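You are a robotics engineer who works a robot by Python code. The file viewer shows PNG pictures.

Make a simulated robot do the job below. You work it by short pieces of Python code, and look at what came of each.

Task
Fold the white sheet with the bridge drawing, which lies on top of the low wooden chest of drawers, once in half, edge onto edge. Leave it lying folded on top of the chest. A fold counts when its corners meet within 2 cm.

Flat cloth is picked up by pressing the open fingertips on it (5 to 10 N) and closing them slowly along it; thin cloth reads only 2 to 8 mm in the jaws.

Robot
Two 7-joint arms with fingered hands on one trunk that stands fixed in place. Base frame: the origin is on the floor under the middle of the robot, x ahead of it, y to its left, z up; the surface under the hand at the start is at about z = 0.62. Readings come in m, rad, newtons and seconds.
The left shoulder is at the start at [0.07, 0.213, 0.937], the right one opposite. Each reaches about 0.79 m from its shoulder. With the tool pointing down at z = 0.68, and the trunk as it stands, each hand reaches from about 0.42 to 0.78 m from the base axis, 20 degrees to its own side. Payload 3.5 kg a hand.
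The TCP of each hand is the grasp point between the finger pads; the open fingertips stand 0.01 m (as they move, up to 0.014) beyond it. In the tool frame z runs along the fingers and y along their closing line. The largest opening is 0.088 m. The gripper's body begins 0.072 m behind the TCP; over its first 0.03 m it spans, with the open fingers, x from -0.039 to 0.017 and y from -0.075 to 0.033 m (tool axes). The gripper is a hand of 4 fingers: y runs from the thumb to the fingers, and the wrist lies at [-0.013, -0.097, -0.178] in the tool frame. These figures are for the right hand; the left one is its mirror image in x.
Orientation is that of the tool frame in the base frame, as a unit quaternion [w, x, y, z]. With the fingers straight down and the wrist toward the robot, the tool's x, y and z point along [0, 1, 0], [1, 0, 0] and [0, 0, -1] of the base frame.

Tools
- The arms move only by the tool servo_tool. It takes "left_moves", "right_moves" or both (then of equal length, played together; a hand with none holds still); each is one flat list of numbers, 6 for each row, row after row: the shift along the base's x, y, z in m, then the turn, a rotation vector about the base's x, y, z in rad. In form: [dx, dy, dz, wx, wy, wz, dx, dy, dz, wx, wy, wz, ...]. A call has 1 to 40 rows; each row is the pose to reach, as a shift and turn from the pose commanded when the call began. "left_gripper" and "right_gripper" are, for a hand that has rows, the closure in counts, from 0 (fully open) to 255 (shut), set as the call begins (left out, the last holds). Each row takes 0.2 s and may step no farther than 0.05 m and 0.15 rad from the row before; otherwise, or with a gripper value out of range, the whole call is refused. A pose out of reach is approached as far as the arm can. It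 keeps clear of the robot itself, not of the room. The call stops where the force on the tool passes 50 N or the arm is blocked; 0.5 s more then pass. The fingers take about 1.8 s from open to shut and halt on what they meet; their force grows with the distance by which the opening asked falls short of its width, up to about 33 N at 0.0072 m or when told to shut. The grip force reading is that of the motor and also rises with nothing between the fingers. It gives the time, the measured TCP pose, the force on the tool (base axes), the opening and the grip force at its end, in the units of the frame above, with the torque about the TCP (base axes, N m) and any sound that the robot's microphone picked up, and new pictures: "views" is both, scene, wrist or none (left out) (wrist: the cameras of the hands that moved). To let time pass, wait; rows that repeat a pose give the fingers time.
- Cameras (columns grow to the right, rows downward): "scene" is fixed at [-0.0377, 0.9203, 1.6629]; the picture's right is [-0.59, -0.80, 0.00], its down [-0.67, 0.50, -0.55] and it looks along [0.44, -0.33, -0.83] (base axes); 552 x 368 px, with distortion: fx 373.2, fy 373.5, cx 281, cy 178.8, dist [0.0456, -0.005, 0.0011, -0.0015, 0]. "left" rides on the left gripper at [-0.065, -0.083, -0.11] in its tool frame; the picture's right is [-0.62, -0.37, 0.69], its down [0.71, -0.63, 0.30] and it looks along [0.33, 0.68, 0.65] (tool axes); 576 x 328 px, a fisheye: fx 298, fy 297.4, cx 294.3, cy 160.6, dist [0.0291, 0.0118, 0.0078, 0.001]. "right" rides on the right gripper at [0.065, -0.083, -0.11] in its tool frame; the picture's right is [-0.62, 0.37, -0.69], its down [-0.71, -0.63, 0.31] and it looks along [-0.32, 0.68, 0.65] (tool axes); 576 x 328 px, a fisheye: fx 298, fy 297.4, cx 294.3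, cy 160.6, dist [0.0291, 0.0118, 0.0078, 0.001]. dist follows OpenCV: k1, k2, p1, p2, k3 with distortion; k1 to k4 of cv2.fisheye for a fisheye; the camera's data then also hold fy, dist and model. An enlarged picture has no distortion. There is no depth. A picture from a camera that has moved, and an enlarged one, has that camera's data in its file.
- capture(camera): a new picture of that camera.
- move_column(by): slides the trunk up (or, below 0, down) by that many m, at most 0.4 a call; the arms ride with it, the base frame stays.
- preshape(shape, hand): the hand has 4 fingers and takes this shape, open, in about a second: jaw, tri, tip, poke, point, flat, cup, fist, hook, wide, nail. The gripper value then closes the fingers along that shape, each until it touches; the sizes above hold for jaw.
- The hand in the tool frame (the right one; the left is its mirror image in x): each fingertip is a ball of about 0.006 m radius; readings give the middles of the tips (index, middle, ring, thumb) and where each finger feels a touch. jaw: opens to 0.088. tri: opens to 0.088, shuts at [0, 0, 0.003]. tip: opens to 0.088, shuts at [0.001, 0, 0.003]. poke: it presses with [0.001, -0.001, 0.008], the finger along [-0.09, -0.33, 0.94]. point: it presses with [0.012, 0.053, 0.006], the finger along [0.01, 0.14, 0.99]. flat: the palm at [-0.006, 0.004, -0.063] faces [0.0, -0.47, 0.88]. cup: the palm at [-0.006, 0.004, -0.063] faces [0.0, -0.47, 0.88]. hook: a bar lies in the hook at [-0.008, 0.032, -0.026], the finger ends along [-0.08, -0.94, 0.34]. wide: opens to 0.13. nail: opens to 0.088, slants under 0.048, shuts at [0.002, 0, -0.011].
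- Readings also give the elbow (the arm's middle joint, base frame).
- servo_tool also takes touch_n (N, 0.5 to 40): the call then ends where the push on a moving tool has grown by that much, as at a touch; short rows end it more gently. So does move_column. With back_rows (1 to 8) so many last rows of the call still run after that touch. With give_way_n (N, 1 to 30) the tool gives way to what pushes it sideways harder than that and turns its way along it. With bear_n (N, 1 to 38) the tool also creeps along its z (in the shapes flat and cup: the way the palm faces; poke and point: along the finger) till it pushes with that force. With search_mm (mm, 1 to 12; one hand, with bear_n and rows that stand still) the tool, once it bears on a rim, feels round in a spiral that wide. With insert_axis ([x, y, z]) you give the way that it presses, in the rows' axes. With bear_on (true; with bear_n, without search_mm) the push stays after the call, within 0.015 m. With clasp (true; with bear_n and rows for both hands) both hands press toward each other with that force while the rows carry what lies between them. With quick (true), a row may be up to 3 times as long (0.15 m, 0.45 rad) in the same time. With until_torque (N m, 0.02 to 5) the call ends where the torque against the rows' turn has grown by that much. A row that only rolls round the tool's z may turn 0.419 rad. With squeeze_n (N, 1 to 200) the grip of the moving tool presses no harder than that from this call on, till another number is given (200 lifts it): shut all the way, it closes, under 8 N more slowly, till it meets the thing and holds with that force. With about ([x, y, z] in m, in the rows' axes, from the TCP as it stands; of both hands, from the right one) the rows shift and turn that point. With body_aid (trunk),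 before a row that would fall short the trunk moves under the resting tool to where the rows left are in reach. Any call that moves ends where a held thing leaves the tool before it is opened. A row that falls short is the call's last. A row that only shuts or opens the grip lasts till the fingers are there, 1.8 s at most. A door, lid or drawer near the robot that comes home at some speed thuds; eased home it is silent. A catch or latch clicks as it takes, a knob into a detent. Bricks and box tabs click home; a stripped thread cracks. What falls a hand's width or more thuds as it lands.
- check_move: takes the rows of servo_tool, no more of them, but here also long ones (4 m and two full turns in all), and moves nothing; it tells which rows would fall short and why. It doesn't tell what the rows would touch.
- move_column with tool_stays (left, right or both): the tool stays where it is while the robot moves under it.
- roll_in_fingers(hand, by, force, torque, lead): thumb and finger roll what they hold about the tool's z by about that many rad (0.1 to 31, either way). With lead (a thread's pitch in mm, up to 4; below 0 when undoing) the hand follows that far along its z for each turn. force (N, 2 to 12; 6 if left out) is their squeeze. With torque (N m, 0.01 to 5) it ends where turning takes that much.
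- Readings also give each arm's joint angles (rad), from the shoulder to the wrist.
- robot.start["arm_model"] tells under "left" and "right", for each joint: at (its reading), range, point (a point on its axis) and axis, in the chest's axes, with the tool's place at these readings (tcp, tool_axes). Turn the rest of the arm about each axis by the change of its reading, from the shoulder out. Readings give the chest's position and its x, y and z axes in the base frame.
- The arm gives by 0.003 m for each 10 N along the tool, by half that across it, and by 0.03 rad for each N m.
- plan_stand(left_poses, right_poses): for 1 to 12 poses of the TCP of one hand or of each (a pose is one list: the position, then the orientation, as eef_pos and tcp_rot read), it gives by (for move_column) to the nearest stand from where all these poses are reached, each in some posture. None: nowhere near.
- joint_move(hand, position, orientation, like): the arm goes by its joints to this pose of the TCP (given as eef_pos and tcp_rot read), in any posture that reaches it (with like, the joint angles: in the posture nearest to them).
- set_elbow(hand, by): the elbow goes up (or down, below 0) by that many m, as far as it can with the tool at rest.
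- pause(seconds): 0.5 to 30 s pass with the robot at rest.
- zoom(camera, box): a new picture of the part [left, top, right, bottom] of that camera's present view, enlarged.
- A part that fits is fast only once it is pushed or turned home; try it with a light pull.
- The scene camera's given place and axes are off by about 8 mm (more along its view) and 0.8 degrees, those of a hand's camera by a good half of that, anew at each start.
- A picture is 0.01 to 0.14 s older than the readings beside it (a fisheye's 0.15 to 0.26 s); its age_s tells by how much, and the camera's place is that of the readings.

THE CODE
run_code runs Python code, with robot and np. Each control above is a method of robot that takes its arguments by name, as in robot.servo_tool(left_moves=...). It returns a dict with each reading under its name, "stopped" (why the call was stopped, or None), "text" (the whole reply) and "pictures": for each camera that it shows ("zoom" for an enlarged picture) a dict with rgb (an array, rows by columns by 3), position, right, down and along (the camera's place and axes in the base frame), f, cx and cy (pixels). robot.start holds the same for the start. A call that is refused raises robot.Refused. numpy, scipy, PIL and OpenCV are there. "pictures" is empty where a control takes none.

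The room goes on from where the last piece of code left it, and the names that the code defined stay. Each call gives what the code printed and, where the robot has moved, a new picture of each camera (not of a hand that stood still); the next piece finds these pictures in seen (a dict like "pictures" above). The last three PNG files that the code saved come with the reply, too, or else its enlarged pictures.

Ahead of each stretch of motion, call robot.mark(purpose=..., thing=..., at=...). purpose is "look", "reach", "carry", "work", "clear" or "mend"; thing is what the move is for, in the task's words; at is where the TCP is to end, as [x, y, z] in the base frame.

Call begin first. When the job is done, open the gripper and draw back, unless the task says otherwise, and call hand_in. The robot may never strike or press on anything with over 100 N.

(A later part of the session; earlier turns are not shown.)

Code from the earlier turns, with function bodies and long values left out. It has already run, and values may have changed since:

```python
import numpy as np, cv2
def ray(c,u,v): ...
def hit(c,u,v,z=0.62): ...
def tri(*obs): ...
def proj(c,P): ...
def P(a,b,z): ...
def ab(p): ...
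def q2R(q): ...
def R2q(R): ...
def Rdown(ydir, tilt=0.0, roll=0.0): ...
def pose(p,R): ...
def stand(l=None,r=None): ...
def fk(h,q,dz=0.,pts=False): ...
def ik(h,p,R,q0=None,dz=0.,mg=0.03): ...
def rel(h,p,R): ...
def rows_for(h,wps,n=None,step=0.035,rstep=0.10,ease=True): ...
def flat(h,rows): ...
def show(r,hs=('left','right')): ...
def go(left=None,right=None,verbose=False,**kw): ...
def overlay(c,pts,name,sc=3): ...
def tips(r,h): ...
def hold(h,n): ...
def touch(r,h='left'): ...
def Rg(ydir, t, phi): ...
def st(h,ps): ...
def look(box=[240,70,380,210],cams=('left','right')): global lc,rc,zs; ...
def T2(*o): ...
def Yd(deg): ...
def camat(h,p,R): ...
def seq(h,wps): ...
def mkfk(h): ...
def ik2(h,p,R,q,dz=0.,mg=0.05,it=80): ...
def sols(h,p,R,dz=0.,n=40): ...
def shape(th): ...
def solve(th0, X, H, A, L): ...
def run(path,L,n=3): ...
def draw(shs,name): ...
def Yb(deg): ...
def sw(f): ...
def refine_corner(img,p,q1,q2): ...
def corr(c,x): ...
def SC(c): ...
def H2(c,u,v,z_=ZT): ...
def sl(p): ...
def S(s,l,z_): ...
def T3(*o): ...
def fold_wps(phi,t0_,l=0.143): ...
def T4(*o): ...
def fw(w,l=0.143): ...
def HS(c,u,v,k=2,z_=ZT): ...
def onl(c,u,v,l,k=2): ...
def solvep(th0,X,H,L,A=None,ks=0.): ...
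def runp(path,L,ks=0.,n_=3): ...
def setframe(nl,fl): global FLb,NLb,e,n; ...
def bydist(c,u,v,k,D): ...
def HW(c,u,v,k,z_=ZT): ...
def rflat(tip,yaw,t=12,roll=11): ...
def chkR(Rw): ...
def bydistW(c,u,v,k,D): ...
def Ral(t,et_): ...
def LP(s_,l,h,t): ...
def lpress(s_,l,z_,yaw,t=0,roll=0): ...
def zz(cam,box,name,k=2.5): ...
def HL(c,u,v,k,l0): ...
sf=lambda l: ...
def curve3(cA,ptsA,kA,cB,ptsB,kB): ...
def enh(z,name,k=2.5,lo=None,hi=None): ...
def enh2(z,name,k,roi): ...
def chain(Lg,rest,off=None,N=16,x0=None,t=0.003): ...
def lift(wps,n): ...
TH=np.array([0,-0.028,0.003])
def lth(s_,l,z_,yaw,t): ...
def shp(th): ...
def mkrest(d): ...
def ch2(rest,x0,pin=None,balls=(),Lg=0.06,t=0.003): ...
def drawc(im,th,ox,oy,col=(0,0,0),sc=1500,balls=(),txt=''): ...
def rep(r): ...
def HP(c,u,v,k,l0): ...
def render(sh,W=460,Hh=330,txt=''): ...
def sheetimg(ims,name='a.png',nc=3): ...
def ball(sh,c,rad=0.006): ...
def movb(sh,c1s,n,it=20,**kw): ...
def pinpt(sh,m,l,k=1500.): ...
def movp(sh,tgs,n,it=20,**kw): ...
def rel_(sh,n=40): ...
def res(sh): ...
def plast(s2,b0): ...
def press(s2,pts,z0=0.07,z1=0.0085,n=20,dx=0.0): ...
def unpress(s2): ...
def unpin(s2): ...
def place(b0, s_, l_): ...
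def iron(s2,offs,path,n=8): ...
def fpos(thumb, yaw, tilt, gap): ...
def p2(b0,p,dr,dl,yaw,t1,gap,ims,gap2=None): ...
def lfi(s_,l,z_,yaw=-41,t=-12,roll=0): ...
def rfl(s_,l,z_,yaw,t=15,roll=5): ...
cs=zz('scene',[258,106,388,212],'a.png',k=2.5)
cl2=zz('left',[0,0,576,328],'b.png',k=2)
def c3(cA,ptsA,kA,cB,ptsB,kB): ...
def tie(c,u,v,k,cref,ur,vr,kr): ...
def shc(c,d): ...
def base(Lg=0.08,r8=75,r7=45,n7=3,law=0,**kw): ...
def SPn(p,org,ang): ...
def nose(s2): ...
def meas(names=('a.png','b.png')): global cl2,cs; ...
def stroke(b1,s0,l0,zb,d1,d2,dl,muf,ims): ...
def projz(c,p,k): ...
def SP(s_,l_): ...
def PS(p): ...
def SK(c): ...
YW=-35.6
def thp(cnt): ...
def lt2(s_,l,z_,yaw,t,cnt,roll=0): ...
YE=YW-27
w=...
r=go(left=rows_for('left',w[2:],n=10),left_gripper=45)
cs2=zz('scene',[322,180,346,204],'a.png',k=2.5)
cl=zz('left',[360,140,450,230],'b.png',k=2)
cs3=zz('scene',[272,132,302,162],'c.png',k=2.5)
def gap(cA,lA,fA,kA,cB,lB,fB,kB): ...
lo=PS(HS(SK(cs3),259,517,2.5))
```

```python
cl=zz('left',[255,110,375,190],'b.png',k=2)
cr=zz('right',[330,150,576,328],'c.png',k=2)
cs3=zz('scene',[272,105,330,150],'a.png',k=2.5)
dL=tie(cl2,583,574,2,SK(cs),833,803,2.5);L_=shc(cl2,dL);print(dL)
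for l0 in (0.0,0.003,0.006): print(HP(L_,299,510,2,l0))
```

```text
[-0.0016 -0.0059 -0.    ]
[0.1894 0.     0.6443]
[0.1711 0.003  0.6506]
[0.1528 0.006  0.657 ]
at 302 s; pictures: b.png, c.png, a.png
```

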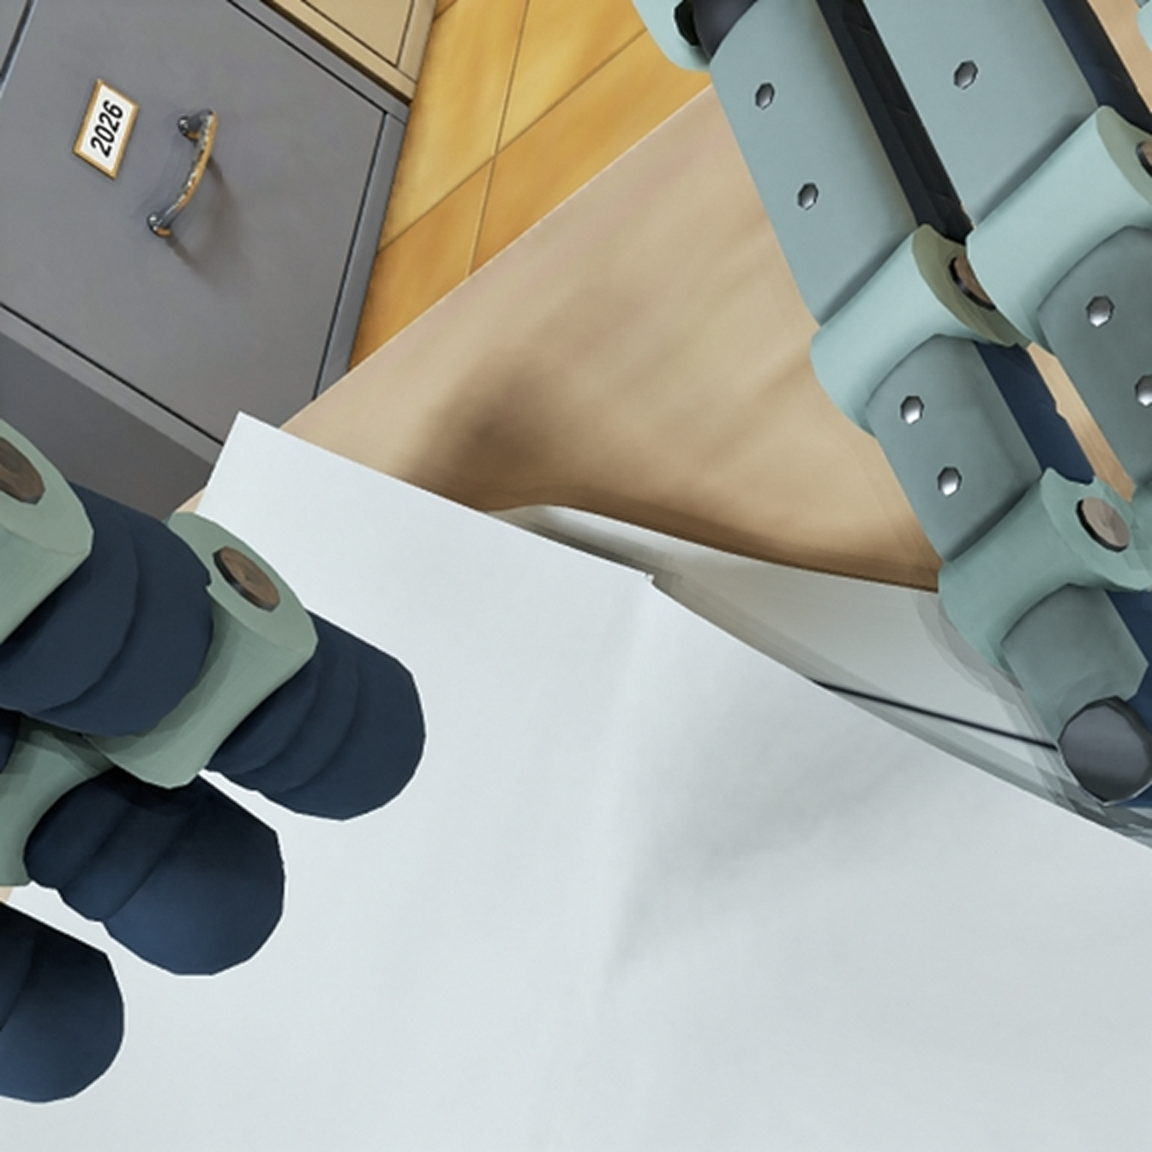

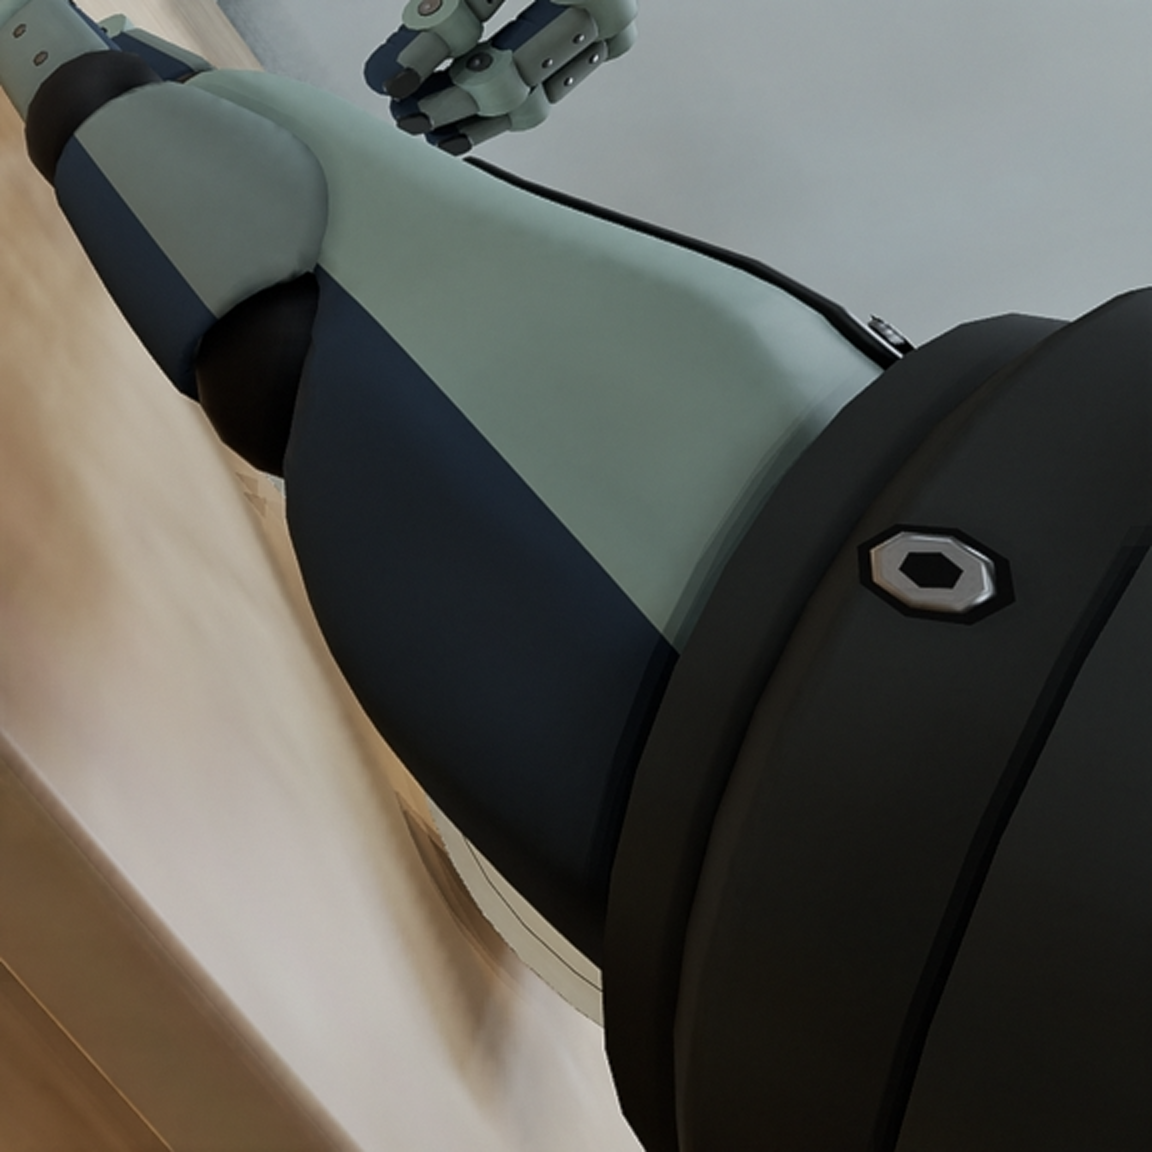

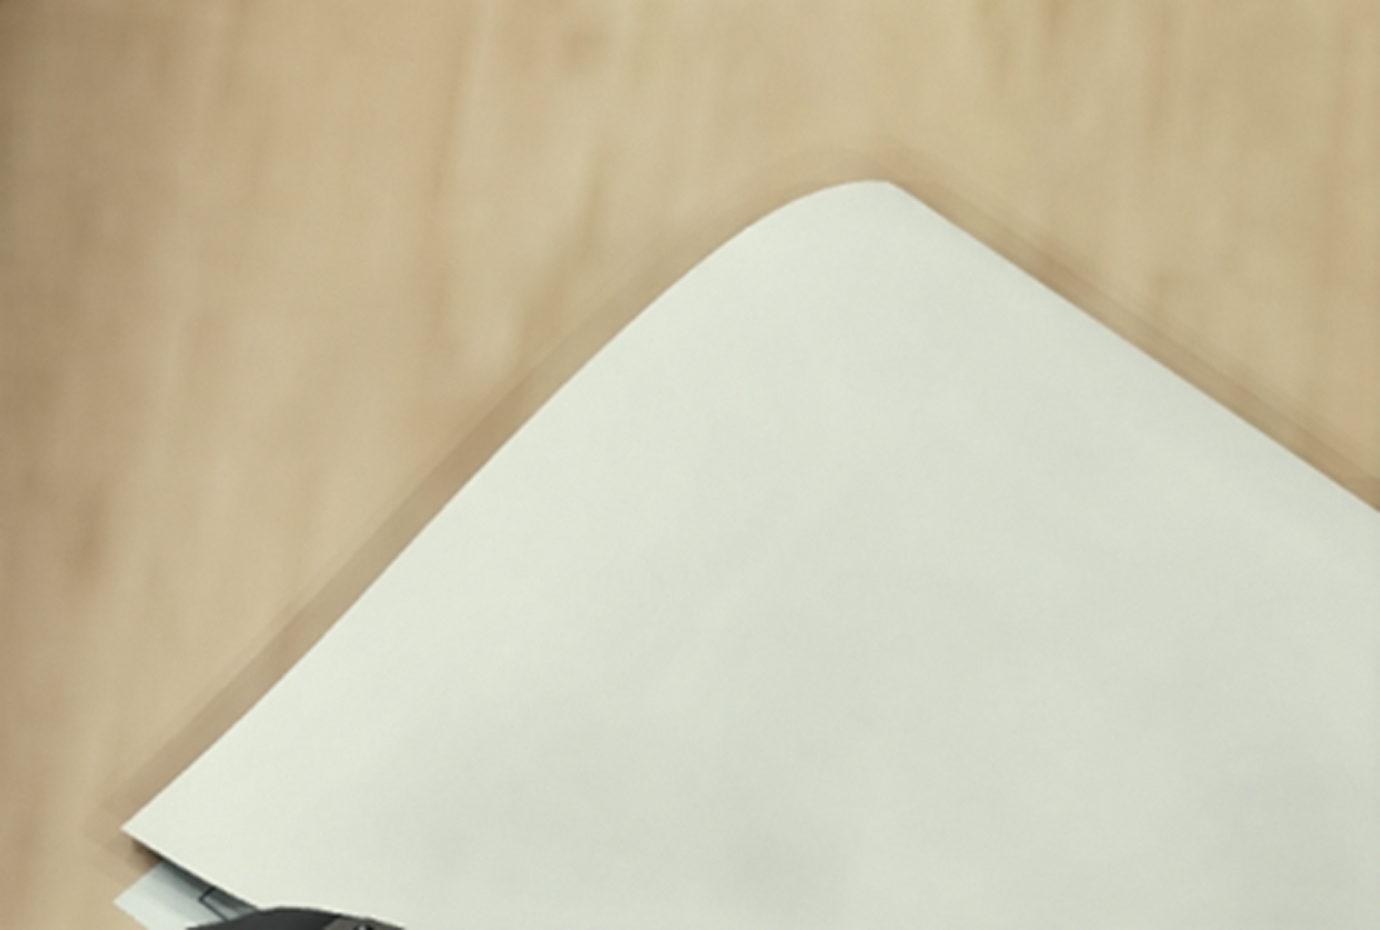

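```python
L2=shc(cl,dL)
for uv in [(938,590),(800,568),(680,537),(600,513),(555,506),(490,512)]: print('lower',uv,PS(HS(L2,*uv,2,0.619)),HP(L2,*uv,2,-0.001))
for uv in [(240,412),(350,456),(490,512),(645,574),(655,585),(815,683),(1060,805)]: print('flap',uv,HP(L2,*uv,2,0.0),HP(L2,*uv,2,0.005),HP(L2,*uv,2,0.012),PS(HS(L2,*uv,2,0.63)))
cl=zz('left',[295,130,355,165],'b.png',k=2)
print(PS(sl(cr['position'])))
for uv in [(420,800),(450,865),(480,915),(520,958),(600,1025)]: print('R',uv,HP(cr,*uv,2,0.0))
```

```text
lower (938, 590) [ 0.0764 -0.0022  0.619 ] [ 0.0721 -0.001   0.6219]
lower (800, 568) [ 0.0987 -0.0022  0.619 ] [ 0.094  -0.001   0.6218]
lower (680, 537) [ 0.1226 -0.0034  0.619 ] [ 0.1117 -0.001   0.6249]
lower (600, 513) [ 0.1412 -0.0048  0.619 ] [ 0.1234 -0.001   0.6279]
lower (555, 506) [ 0.1518 -0.0048  0.619 ] [ 0.1331 -0.001   0.6281]
lower (490, 512) [ 0.1663 -0.0029  0.619 ] [ 0.1562 -0.001   0.6237]
flap (240, 412) [ 0.1857 -0.      0.6451] [0.1556 0.005  0.6556] [0.1134 0.012  0.6703] [ 0.229  -0.0072  0.63  ]
flap (350, 456) [0.1697 0.     0.6364] [0.1411 0.005  0.6477] [0.1011 0.012  0.6636] [ 0.1858 -0.0028  0.63  ]
flap (490, 512) [0.1508 0.     0.6261] [0.1241 0.005  0.6385] [0.0866 0.012  0.6557] [0.1424 0.0016 0.63  ]
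flap (645, 574) [0.1317 0.     0.6156] [0.1068 0.005  0.629 ] [0.0719 0.012  0.6476] [0.1049 0.0054 0.63  ]
flap (655, 585) [0.1336 0.     0.6129] [0.1085 0.005  0.6265] [0.0734 0.012  0.6455] [0.1021 0.0063 0.63  ]
flap (815, 683) [0.1297 0.     0.5919] [0.105  0.005  0.6075] [0.0704 0.012  0.6294] [0.0695 0.0122 0.63  ]
flap (1060, 805) [0.1114 0.     0.5694] [0.0885 0.005  0.5873] [0.0564 0.012  0.6122] [0.0334 0.017  0.63  ]
[ 0.1034 -0.181   0.6788]
R (420, 800) [0.1589 0.     0.6226]
R (450, 865) [0.1684 0.     0.6221]
R (480, 915) [0.1756 0.     0.6227]
R (520, 958) [0.1816 0.     0.6253]
R (600, 1025) [0.1905 0.     0.6315]
at 302 s; pictures: b.png
```

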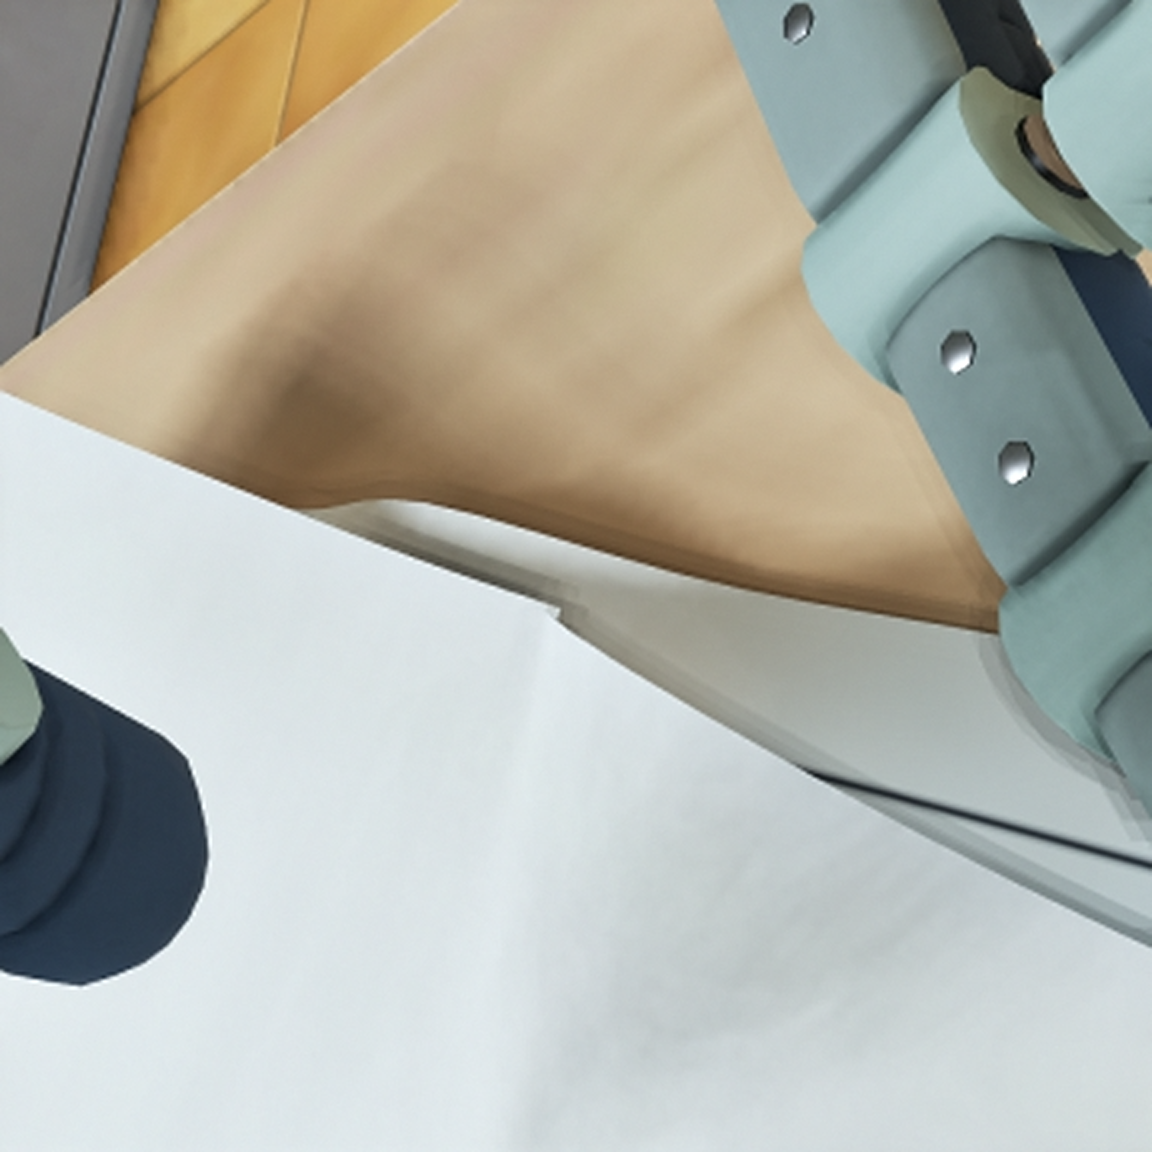

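```python
MF=thp(45)[1]
def lf(s_,l,z_,t=-10): return lfi(s_,l,z_,yaw=YW,t=t,roll=-5)
w=[lfi(0.11,0.075,0.69,yaw=YW-12,t=4,roll=-3),lf(0.180,0.095,0.672),lf(0.186,0.095,0.645),lf(0.188,0.095,0.630)]
print(robot.check_move(left_moves=seq('left',w+[lf(0.188,0.27,0.628)]))['text'][:200])
robot.mark(purpose='work',thing='white sheet: press the crease',at=list(lf(0.188,0.265,0.628)[0]))
r=go(left=rows_for('left',w,n=16));rep(r)
r=go(left=hold('left',10),bear_n=8,insert_axis=[0,0,-1]);rep(r)
meas()
```

```text
left hand would fall short: row 5 (row 5: the arm is stretched; short by 0.026 m and 0.0 rad; no clear posture reaches the last pose from here; it does with the tool turned by [0.419, -0.297, -0.087] 
t 306.0 stopped: None
left ab [0.1625 0.0398 0.6391] F [0.1, -0.7, 0.9] w 0.071 g 0.1 q [2.105, 0.194, -0.358, 1.59, -0.799, -0.534, -1.328]
None L [array([0.1886, 0.0816, 0.6295]), array([0.1896, 0.0952, 0.6292]), array([0.1907, 0.1099, 0.6303]), array([0.1046, 0.0881, 0.6444])] R [array([0.0145, 0.0004, 0.6251]), array([0.0323, 0.0078, 0.6249])]
['left_ft_force: [0.1, -0.7, 0.9]', 'right_ft_force: [0.2, 1.9, 7.8]', 'right_still pressing with: 7']
t 308.4 stopped: None
left ab [0.1646 0.0383 0.6375] F [-1.8, 1.6, 9.4] w 0.0711 g 0.1 q [2.094, 0.202, -0.353, 1.58, -0.806, -0.532, -1.333]
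None L [array([0.1912, 0.0813, 0.6282]), array([0.1912, 0.0952, 0.6257]), array([0.1935, 0.1096, 0.6291]), array([0.1072, 0.0883, 0.6424])] R [array([0.0146, 0.0002, 0.625 ]), array([0.0324, 0.0076, 0.6248])]
['left_ft_force: [-1.8, 1.6, 9.4]', 'left_mean force: [-1.12, 0.34, 7.01]', 'right_ft_force: [-0.2, 0.8, 6.7]', 'right_mean force: [0.07, 0.31, 7.55]', 'right_still pressing with: 7']
at 309 s; pictures: scene, left, a.png, b.png
```

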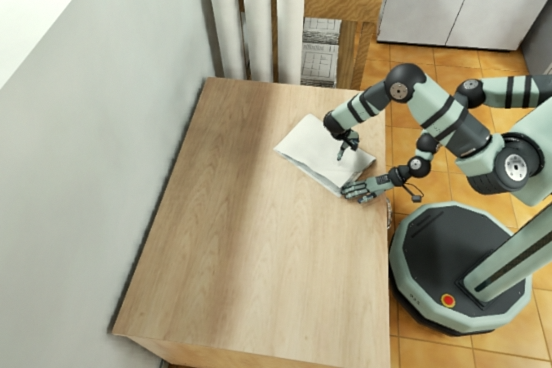

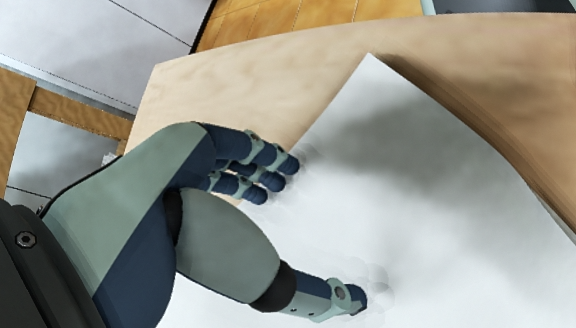

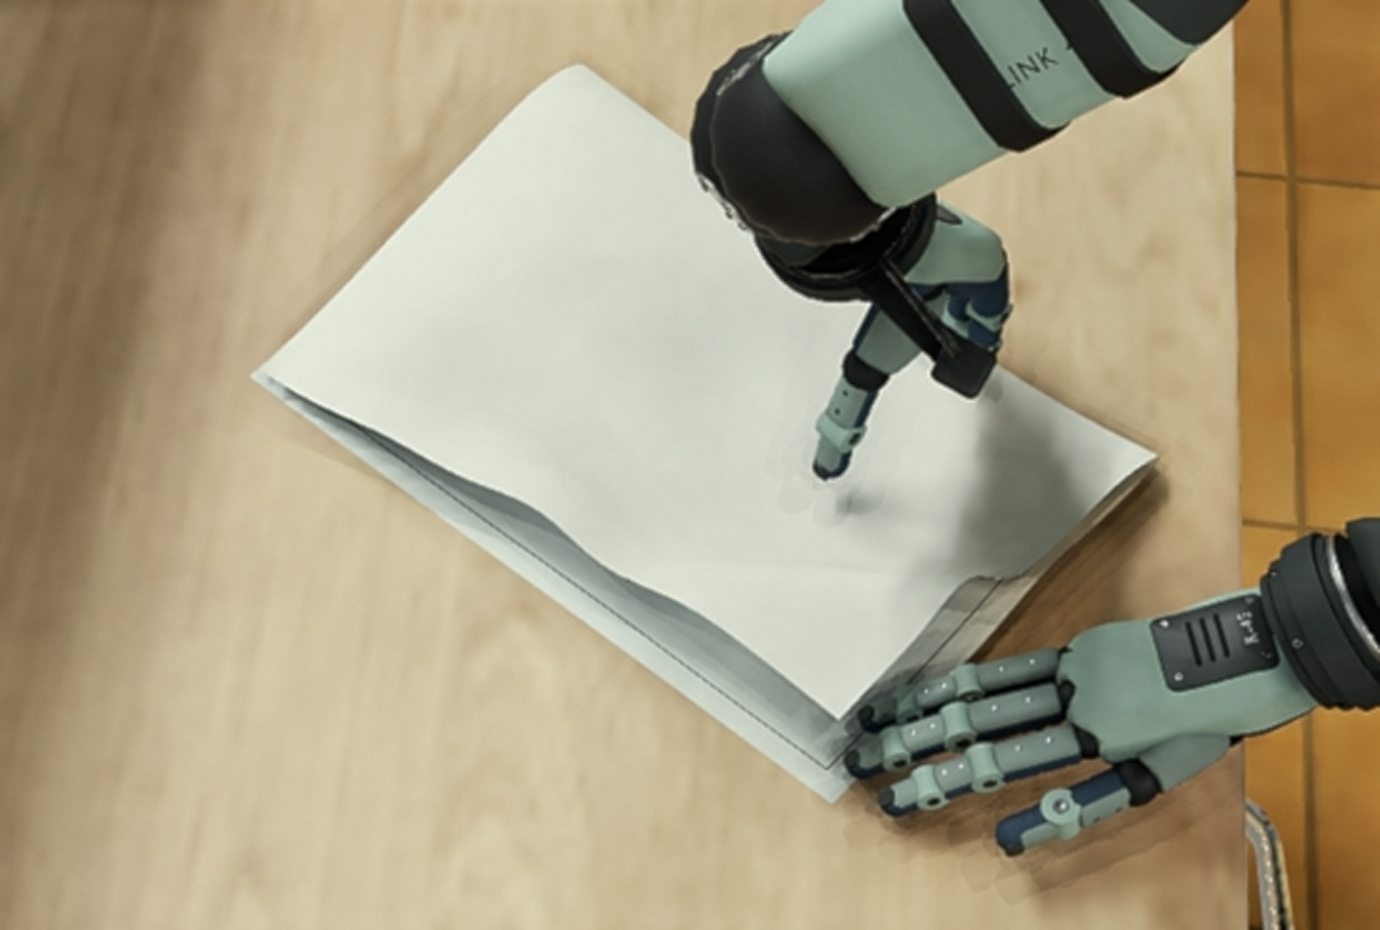

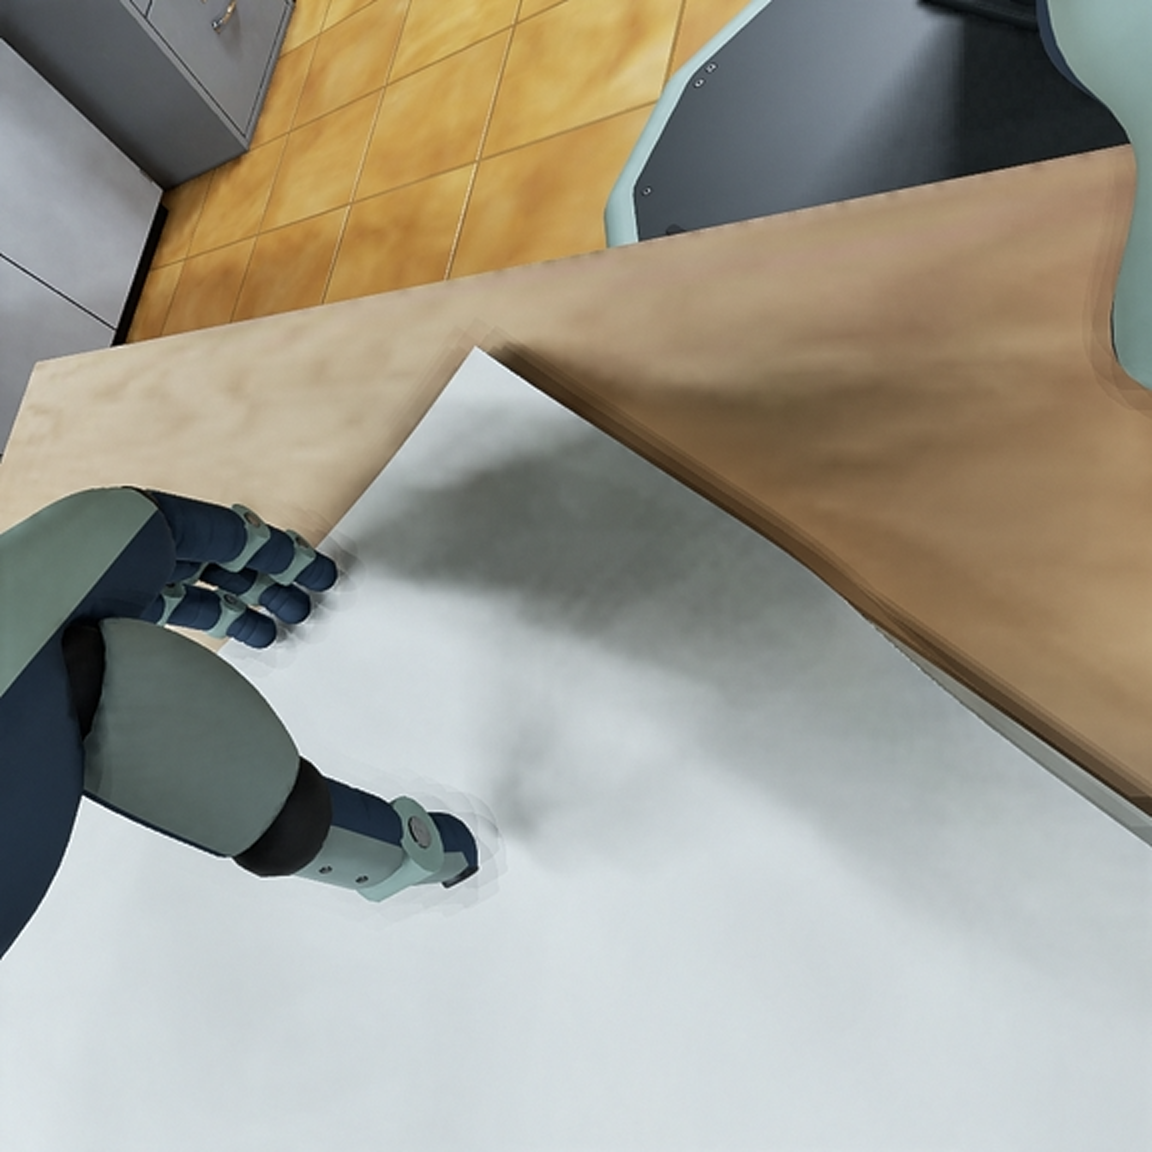

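```python
for l_,yw in [(0.155,-30),(0.21,-20),(0.265,-5),(0.265,-15),(0.265,5)]:
    print(l_,yw,robot.check_move(left_moves=seq('left',[lfi(0.187,l_,0.65,yaw=yw,t=-8,roll=-5),lfi(0.187,l_,0.624,yaw=yw,t=-8,roll=-5)]))['text'][:110].split('\n')[0])
```

```text
0.155 -30 every row is in reach
0.21 -20 every row is in reach
0.265 -5 every row is in reach
0.265 -15 every row is in reach
0.265 5 every row is in reach
at 309 s; pictures: scene
```

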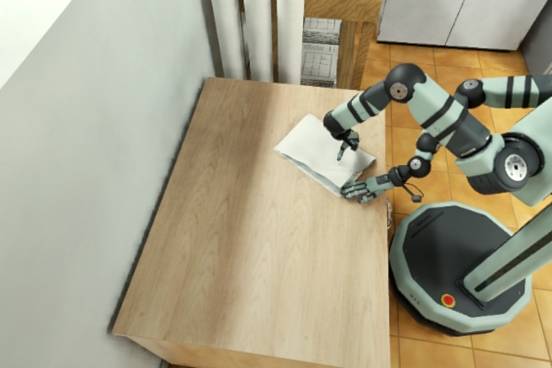

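```python
robot.mark(purpose='work',thing='white sheet: press the crease',at=list(lfi(0.187,0.265,0.628,yaw=-12,t=-8,roll=-5)[0]))
lp,yp=0.095,YW
for l_,yw in [(0.152,-30),(0.209,-21),(0.266,-12)]:
    w=[lfi(0.188,lp+0.002,0.645,yaw=yp,t=-9,roll=-5),lfi(0.186,(lp+l_)/2,0.660,yaw=(yp+yw)/2,t=-8,roll=-5),lfi(0.186,l_-0.002,0.648,yaw=yw,t=-8,roll=-5),lfi(0.187,l_,0.629,yaw=yw,t=-8,roll=-5)]
    r=lift(w,8)
    r=go(left=hold('left',9),bear_n=8,insert_axis=[0,0,-1]);rep(r)
    lp,yp=l_,yw
    if r['stopped']: break
cs=zz('scene',[258,106,388,212],'c.png',k=2.5)
w=[lfi(0.187,0.266,0.645,yaw=-12,t=-8,roll=-5),lfi(0.18,0.26,0.68,yaw=-12,t=-6,roll=-4),lfi(0.16,0.245,0.715,yaw=-12,t=0,roll=-2)]
robot.mark(purpose='clear',thing='white sheet',at=list(w[-1][0]))
r=lift(w,9);rep(r)
meas()
```

```text
t 310.6 stopped: None
left ab [0.19   0.0856 0.6359] F [0.1, -1.3, 4.0] w 0.0709 g 0.0 q [1.986, 0.311, -0.244, 1.29, -0.791, -0.651, -1.164]
t 312.7 stopped: None
left ab [0.1903 0.0849 0.6378] F [-1.5, 0.0, 7.9] w 0.071 g 0.0 q [1.984, 0.314, -0.241, 1.288, -0.796, -0.649, -1.168]
None L [array([0.1856, 0.1383, 0.6298]), array([0.1846, 0.1523, 0.6289]), array([0.1849, 0.1667, 0.6307]), array([0.1008, 0.1367, 0.6413])] R [array([ 0.0153, -0.001 ,  0.6247]), array([0.0325, 0.0075, 0.6247])]
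['left_ft_force: [-1.5, 0.0, 7.9]', 'left_mean force: [-1.25, -0.01, 7.56]', 'right_ft_force: [0.2, 0.7, 7.5]', 'right_mean force: [0.05, 0.54, 7.16]', 'right_still pressing with: 7']
t 314.8 stopped: None
left ab [0.2257 0.1253 0.6361] F [-3.0, -0.2, 6.7] w 0.0701 g 0.1 q [1.861, 0.365, -0.094, 1.007, -0.719, -0.742, -0.983]
t 317.0 stopped: None
left ab [0.224  0.1248 0.6365] F [-4.0, 1.4, 8.4] w 0.0712 g 0.1 q [1.861, 0.368, -0.093, 1.005, -0.723, -0.745, -0.984]
None L [array([0.1896, 0.1967, 0.6285]), array([0.1871, 0.2102, 0.6278]), array([0.1846, 0.2247, 0.6293]), array([0.1061, 0.1821, 0.64  ])] R [array([0.0151, 0.0002, 0.6242]), array([0.0327, 0.0076, 0.6249])]
['left_ft_force: [-4.0, 1.4, 8.4]', 'left_mean force: [-3.21, 0.38, 8.39]', 'right_ft_force: [0.0, 0.1, 6.8]', 'right_mean force: [0.14, 0.29, 7.02]', 'right_still pressing with: 7']
t 319.2 stopped: None
left ab [0.254  0.1638 0.6371] F [-0.3, 0.8, 2.0] w 0.0706 g 0.0 q [1.684, 0.393, 0.119, 0.649, -0.597, -0.906, -0.855]
t 321.3 stopped: None
left ab [0.2553 0.1659 0.6351] F [-3.7, 0.0, 9.9] w 0.0707 g 0.0 q [1.676, 0.4, 0.127, 0.644, -0.6, -0.897, -0.859]
None L [array([0.1898, 0.2548, 0.6272]), array([0.1841, 0.2673, 0.6268]), array([0.1804, 0.2816, 0.6281]), array([0.1108, 0.2276, 0.6384])] R [array([0.015 , 0.0002, 0.6241]), array([0.0325, 0.0077, 0.6248])]
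['left_ft_force: [-3.7, 0.0, 9.9]', 'left_mean force: [-2.09, -0.3, 7.02]', 'right_ft_force: [2.0, 0.5, 6.5]', 'right_mean force: [0.45, 1.07, 7.03]', 'right_still pressing with: 7']
t 323.6 stopped: None
left ab [0.2182 0.1595 0.7147] F [0.2, 0.3, -0.8] w 0.0713 g 0.0 q [2.068, 0.464, -0.122, 1.11, -0.73, -0.696, -0.909]
None L [array([0.1638, 0.229 , 0.7116]), array([0.1599, 0.242 , 0.7113]), array([0.1539, 0.2555, 0.7141]), array([0.0834, 0.1997, 0.7127])] R [array([0.0149, 0.0006, 0.6243]), array([0.0321, 0.0083, 0.6246])]
['left_ft_force: [0.2, 0.3, -0.8]', 'right_ft_force: [1.0, 1.5, 7.5]', 'right_still pressing with: 7']
at 324 s; pictures: scene, left, c.png, a.png, b.png
```

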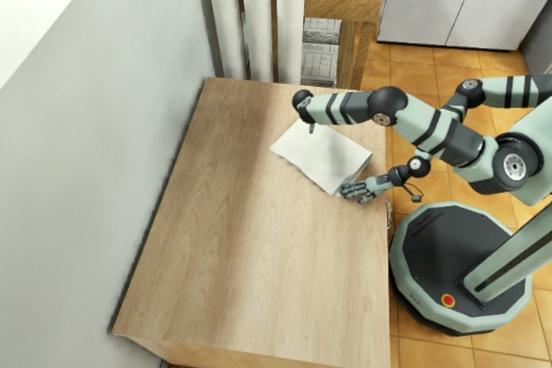

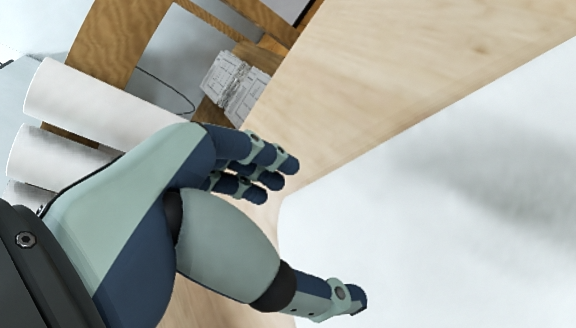

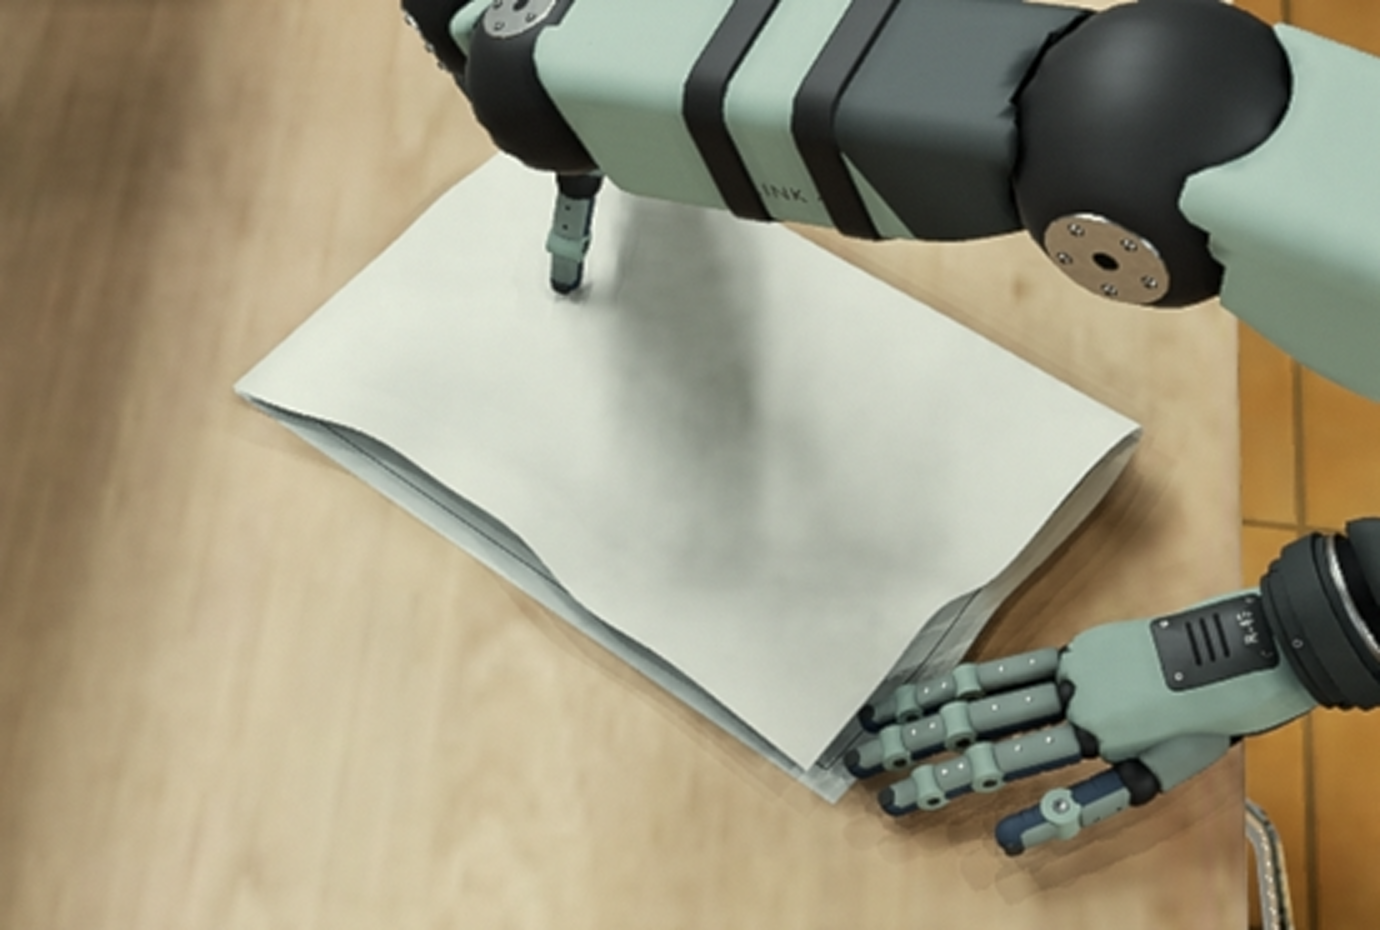

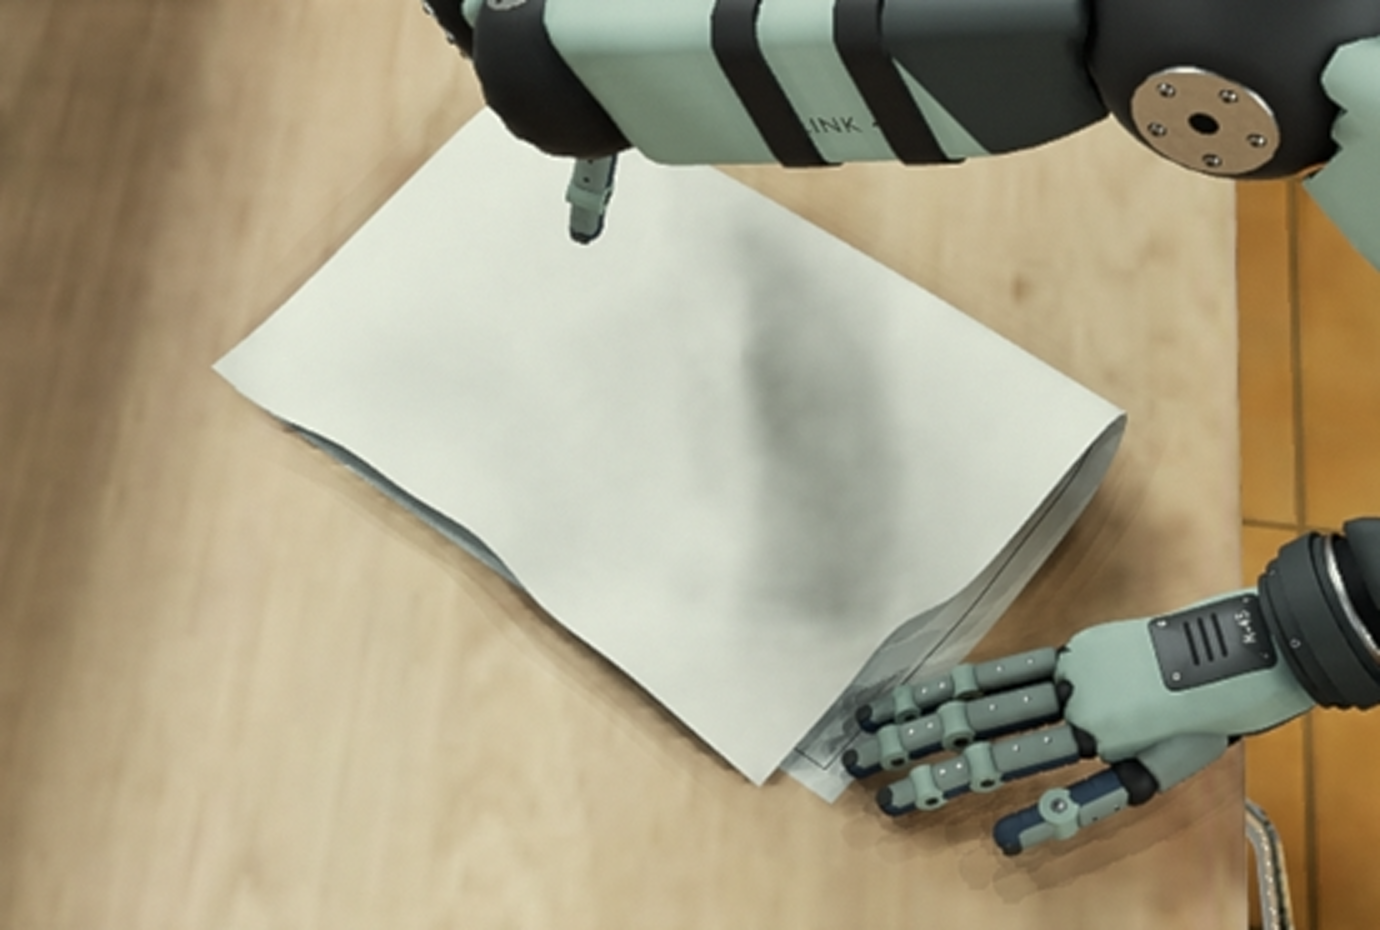

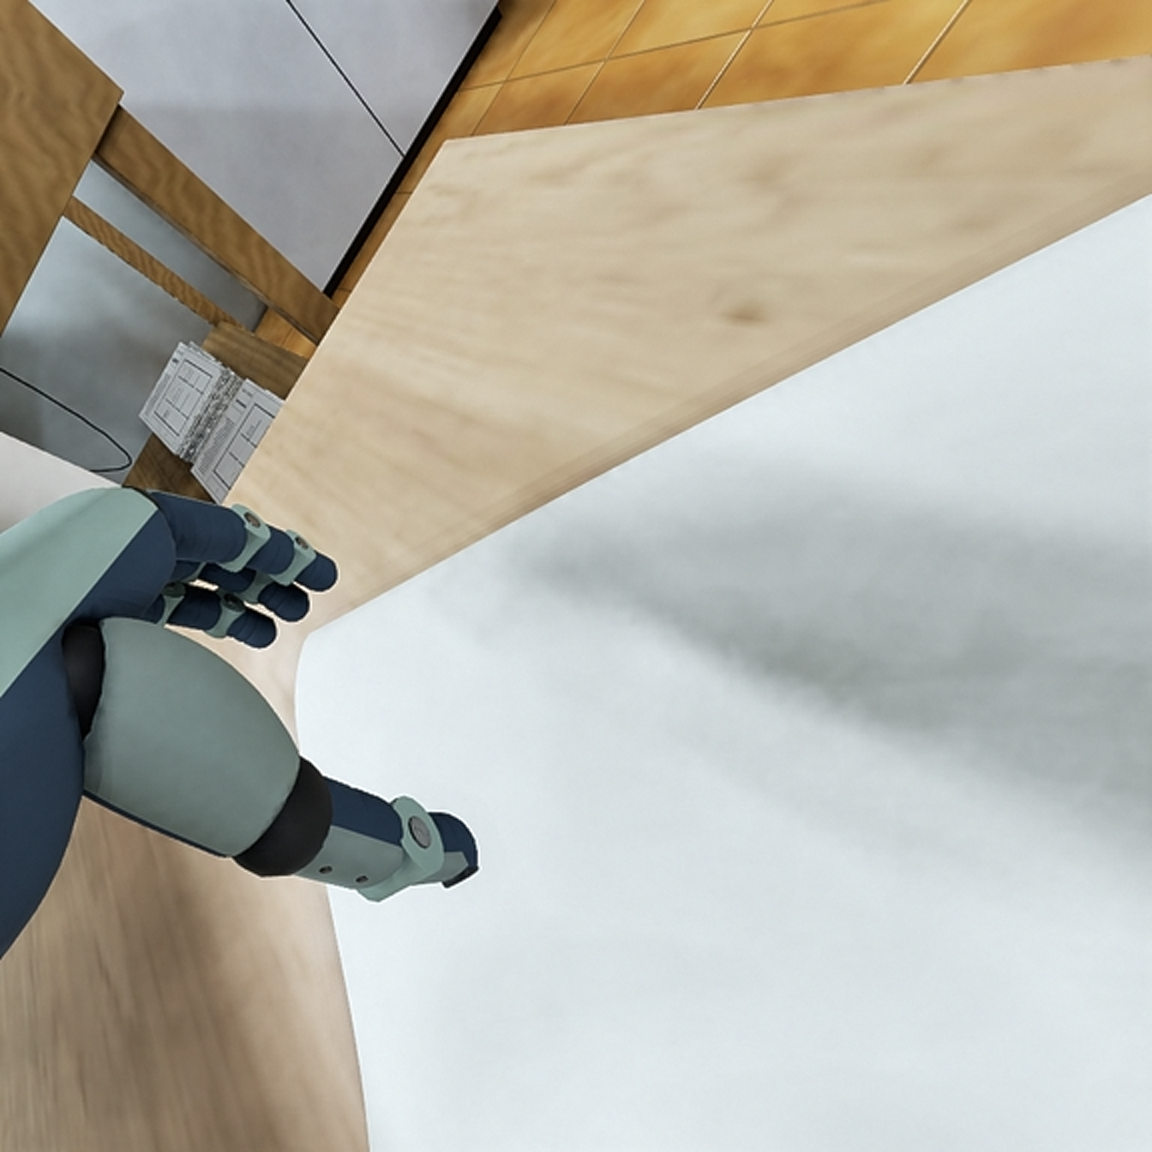

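```python
cs2=zz('scene',[322,180,346,204],'a.png',k=2.5)
cs3=zz('scene',[266,136,296,166],'b.png',k=2.5)
cs4=zz('scene',[345,146,377,180],'c.png',k=2.5)
```

```text
at 324 s; pictures: a.png, b.png, c.png
```

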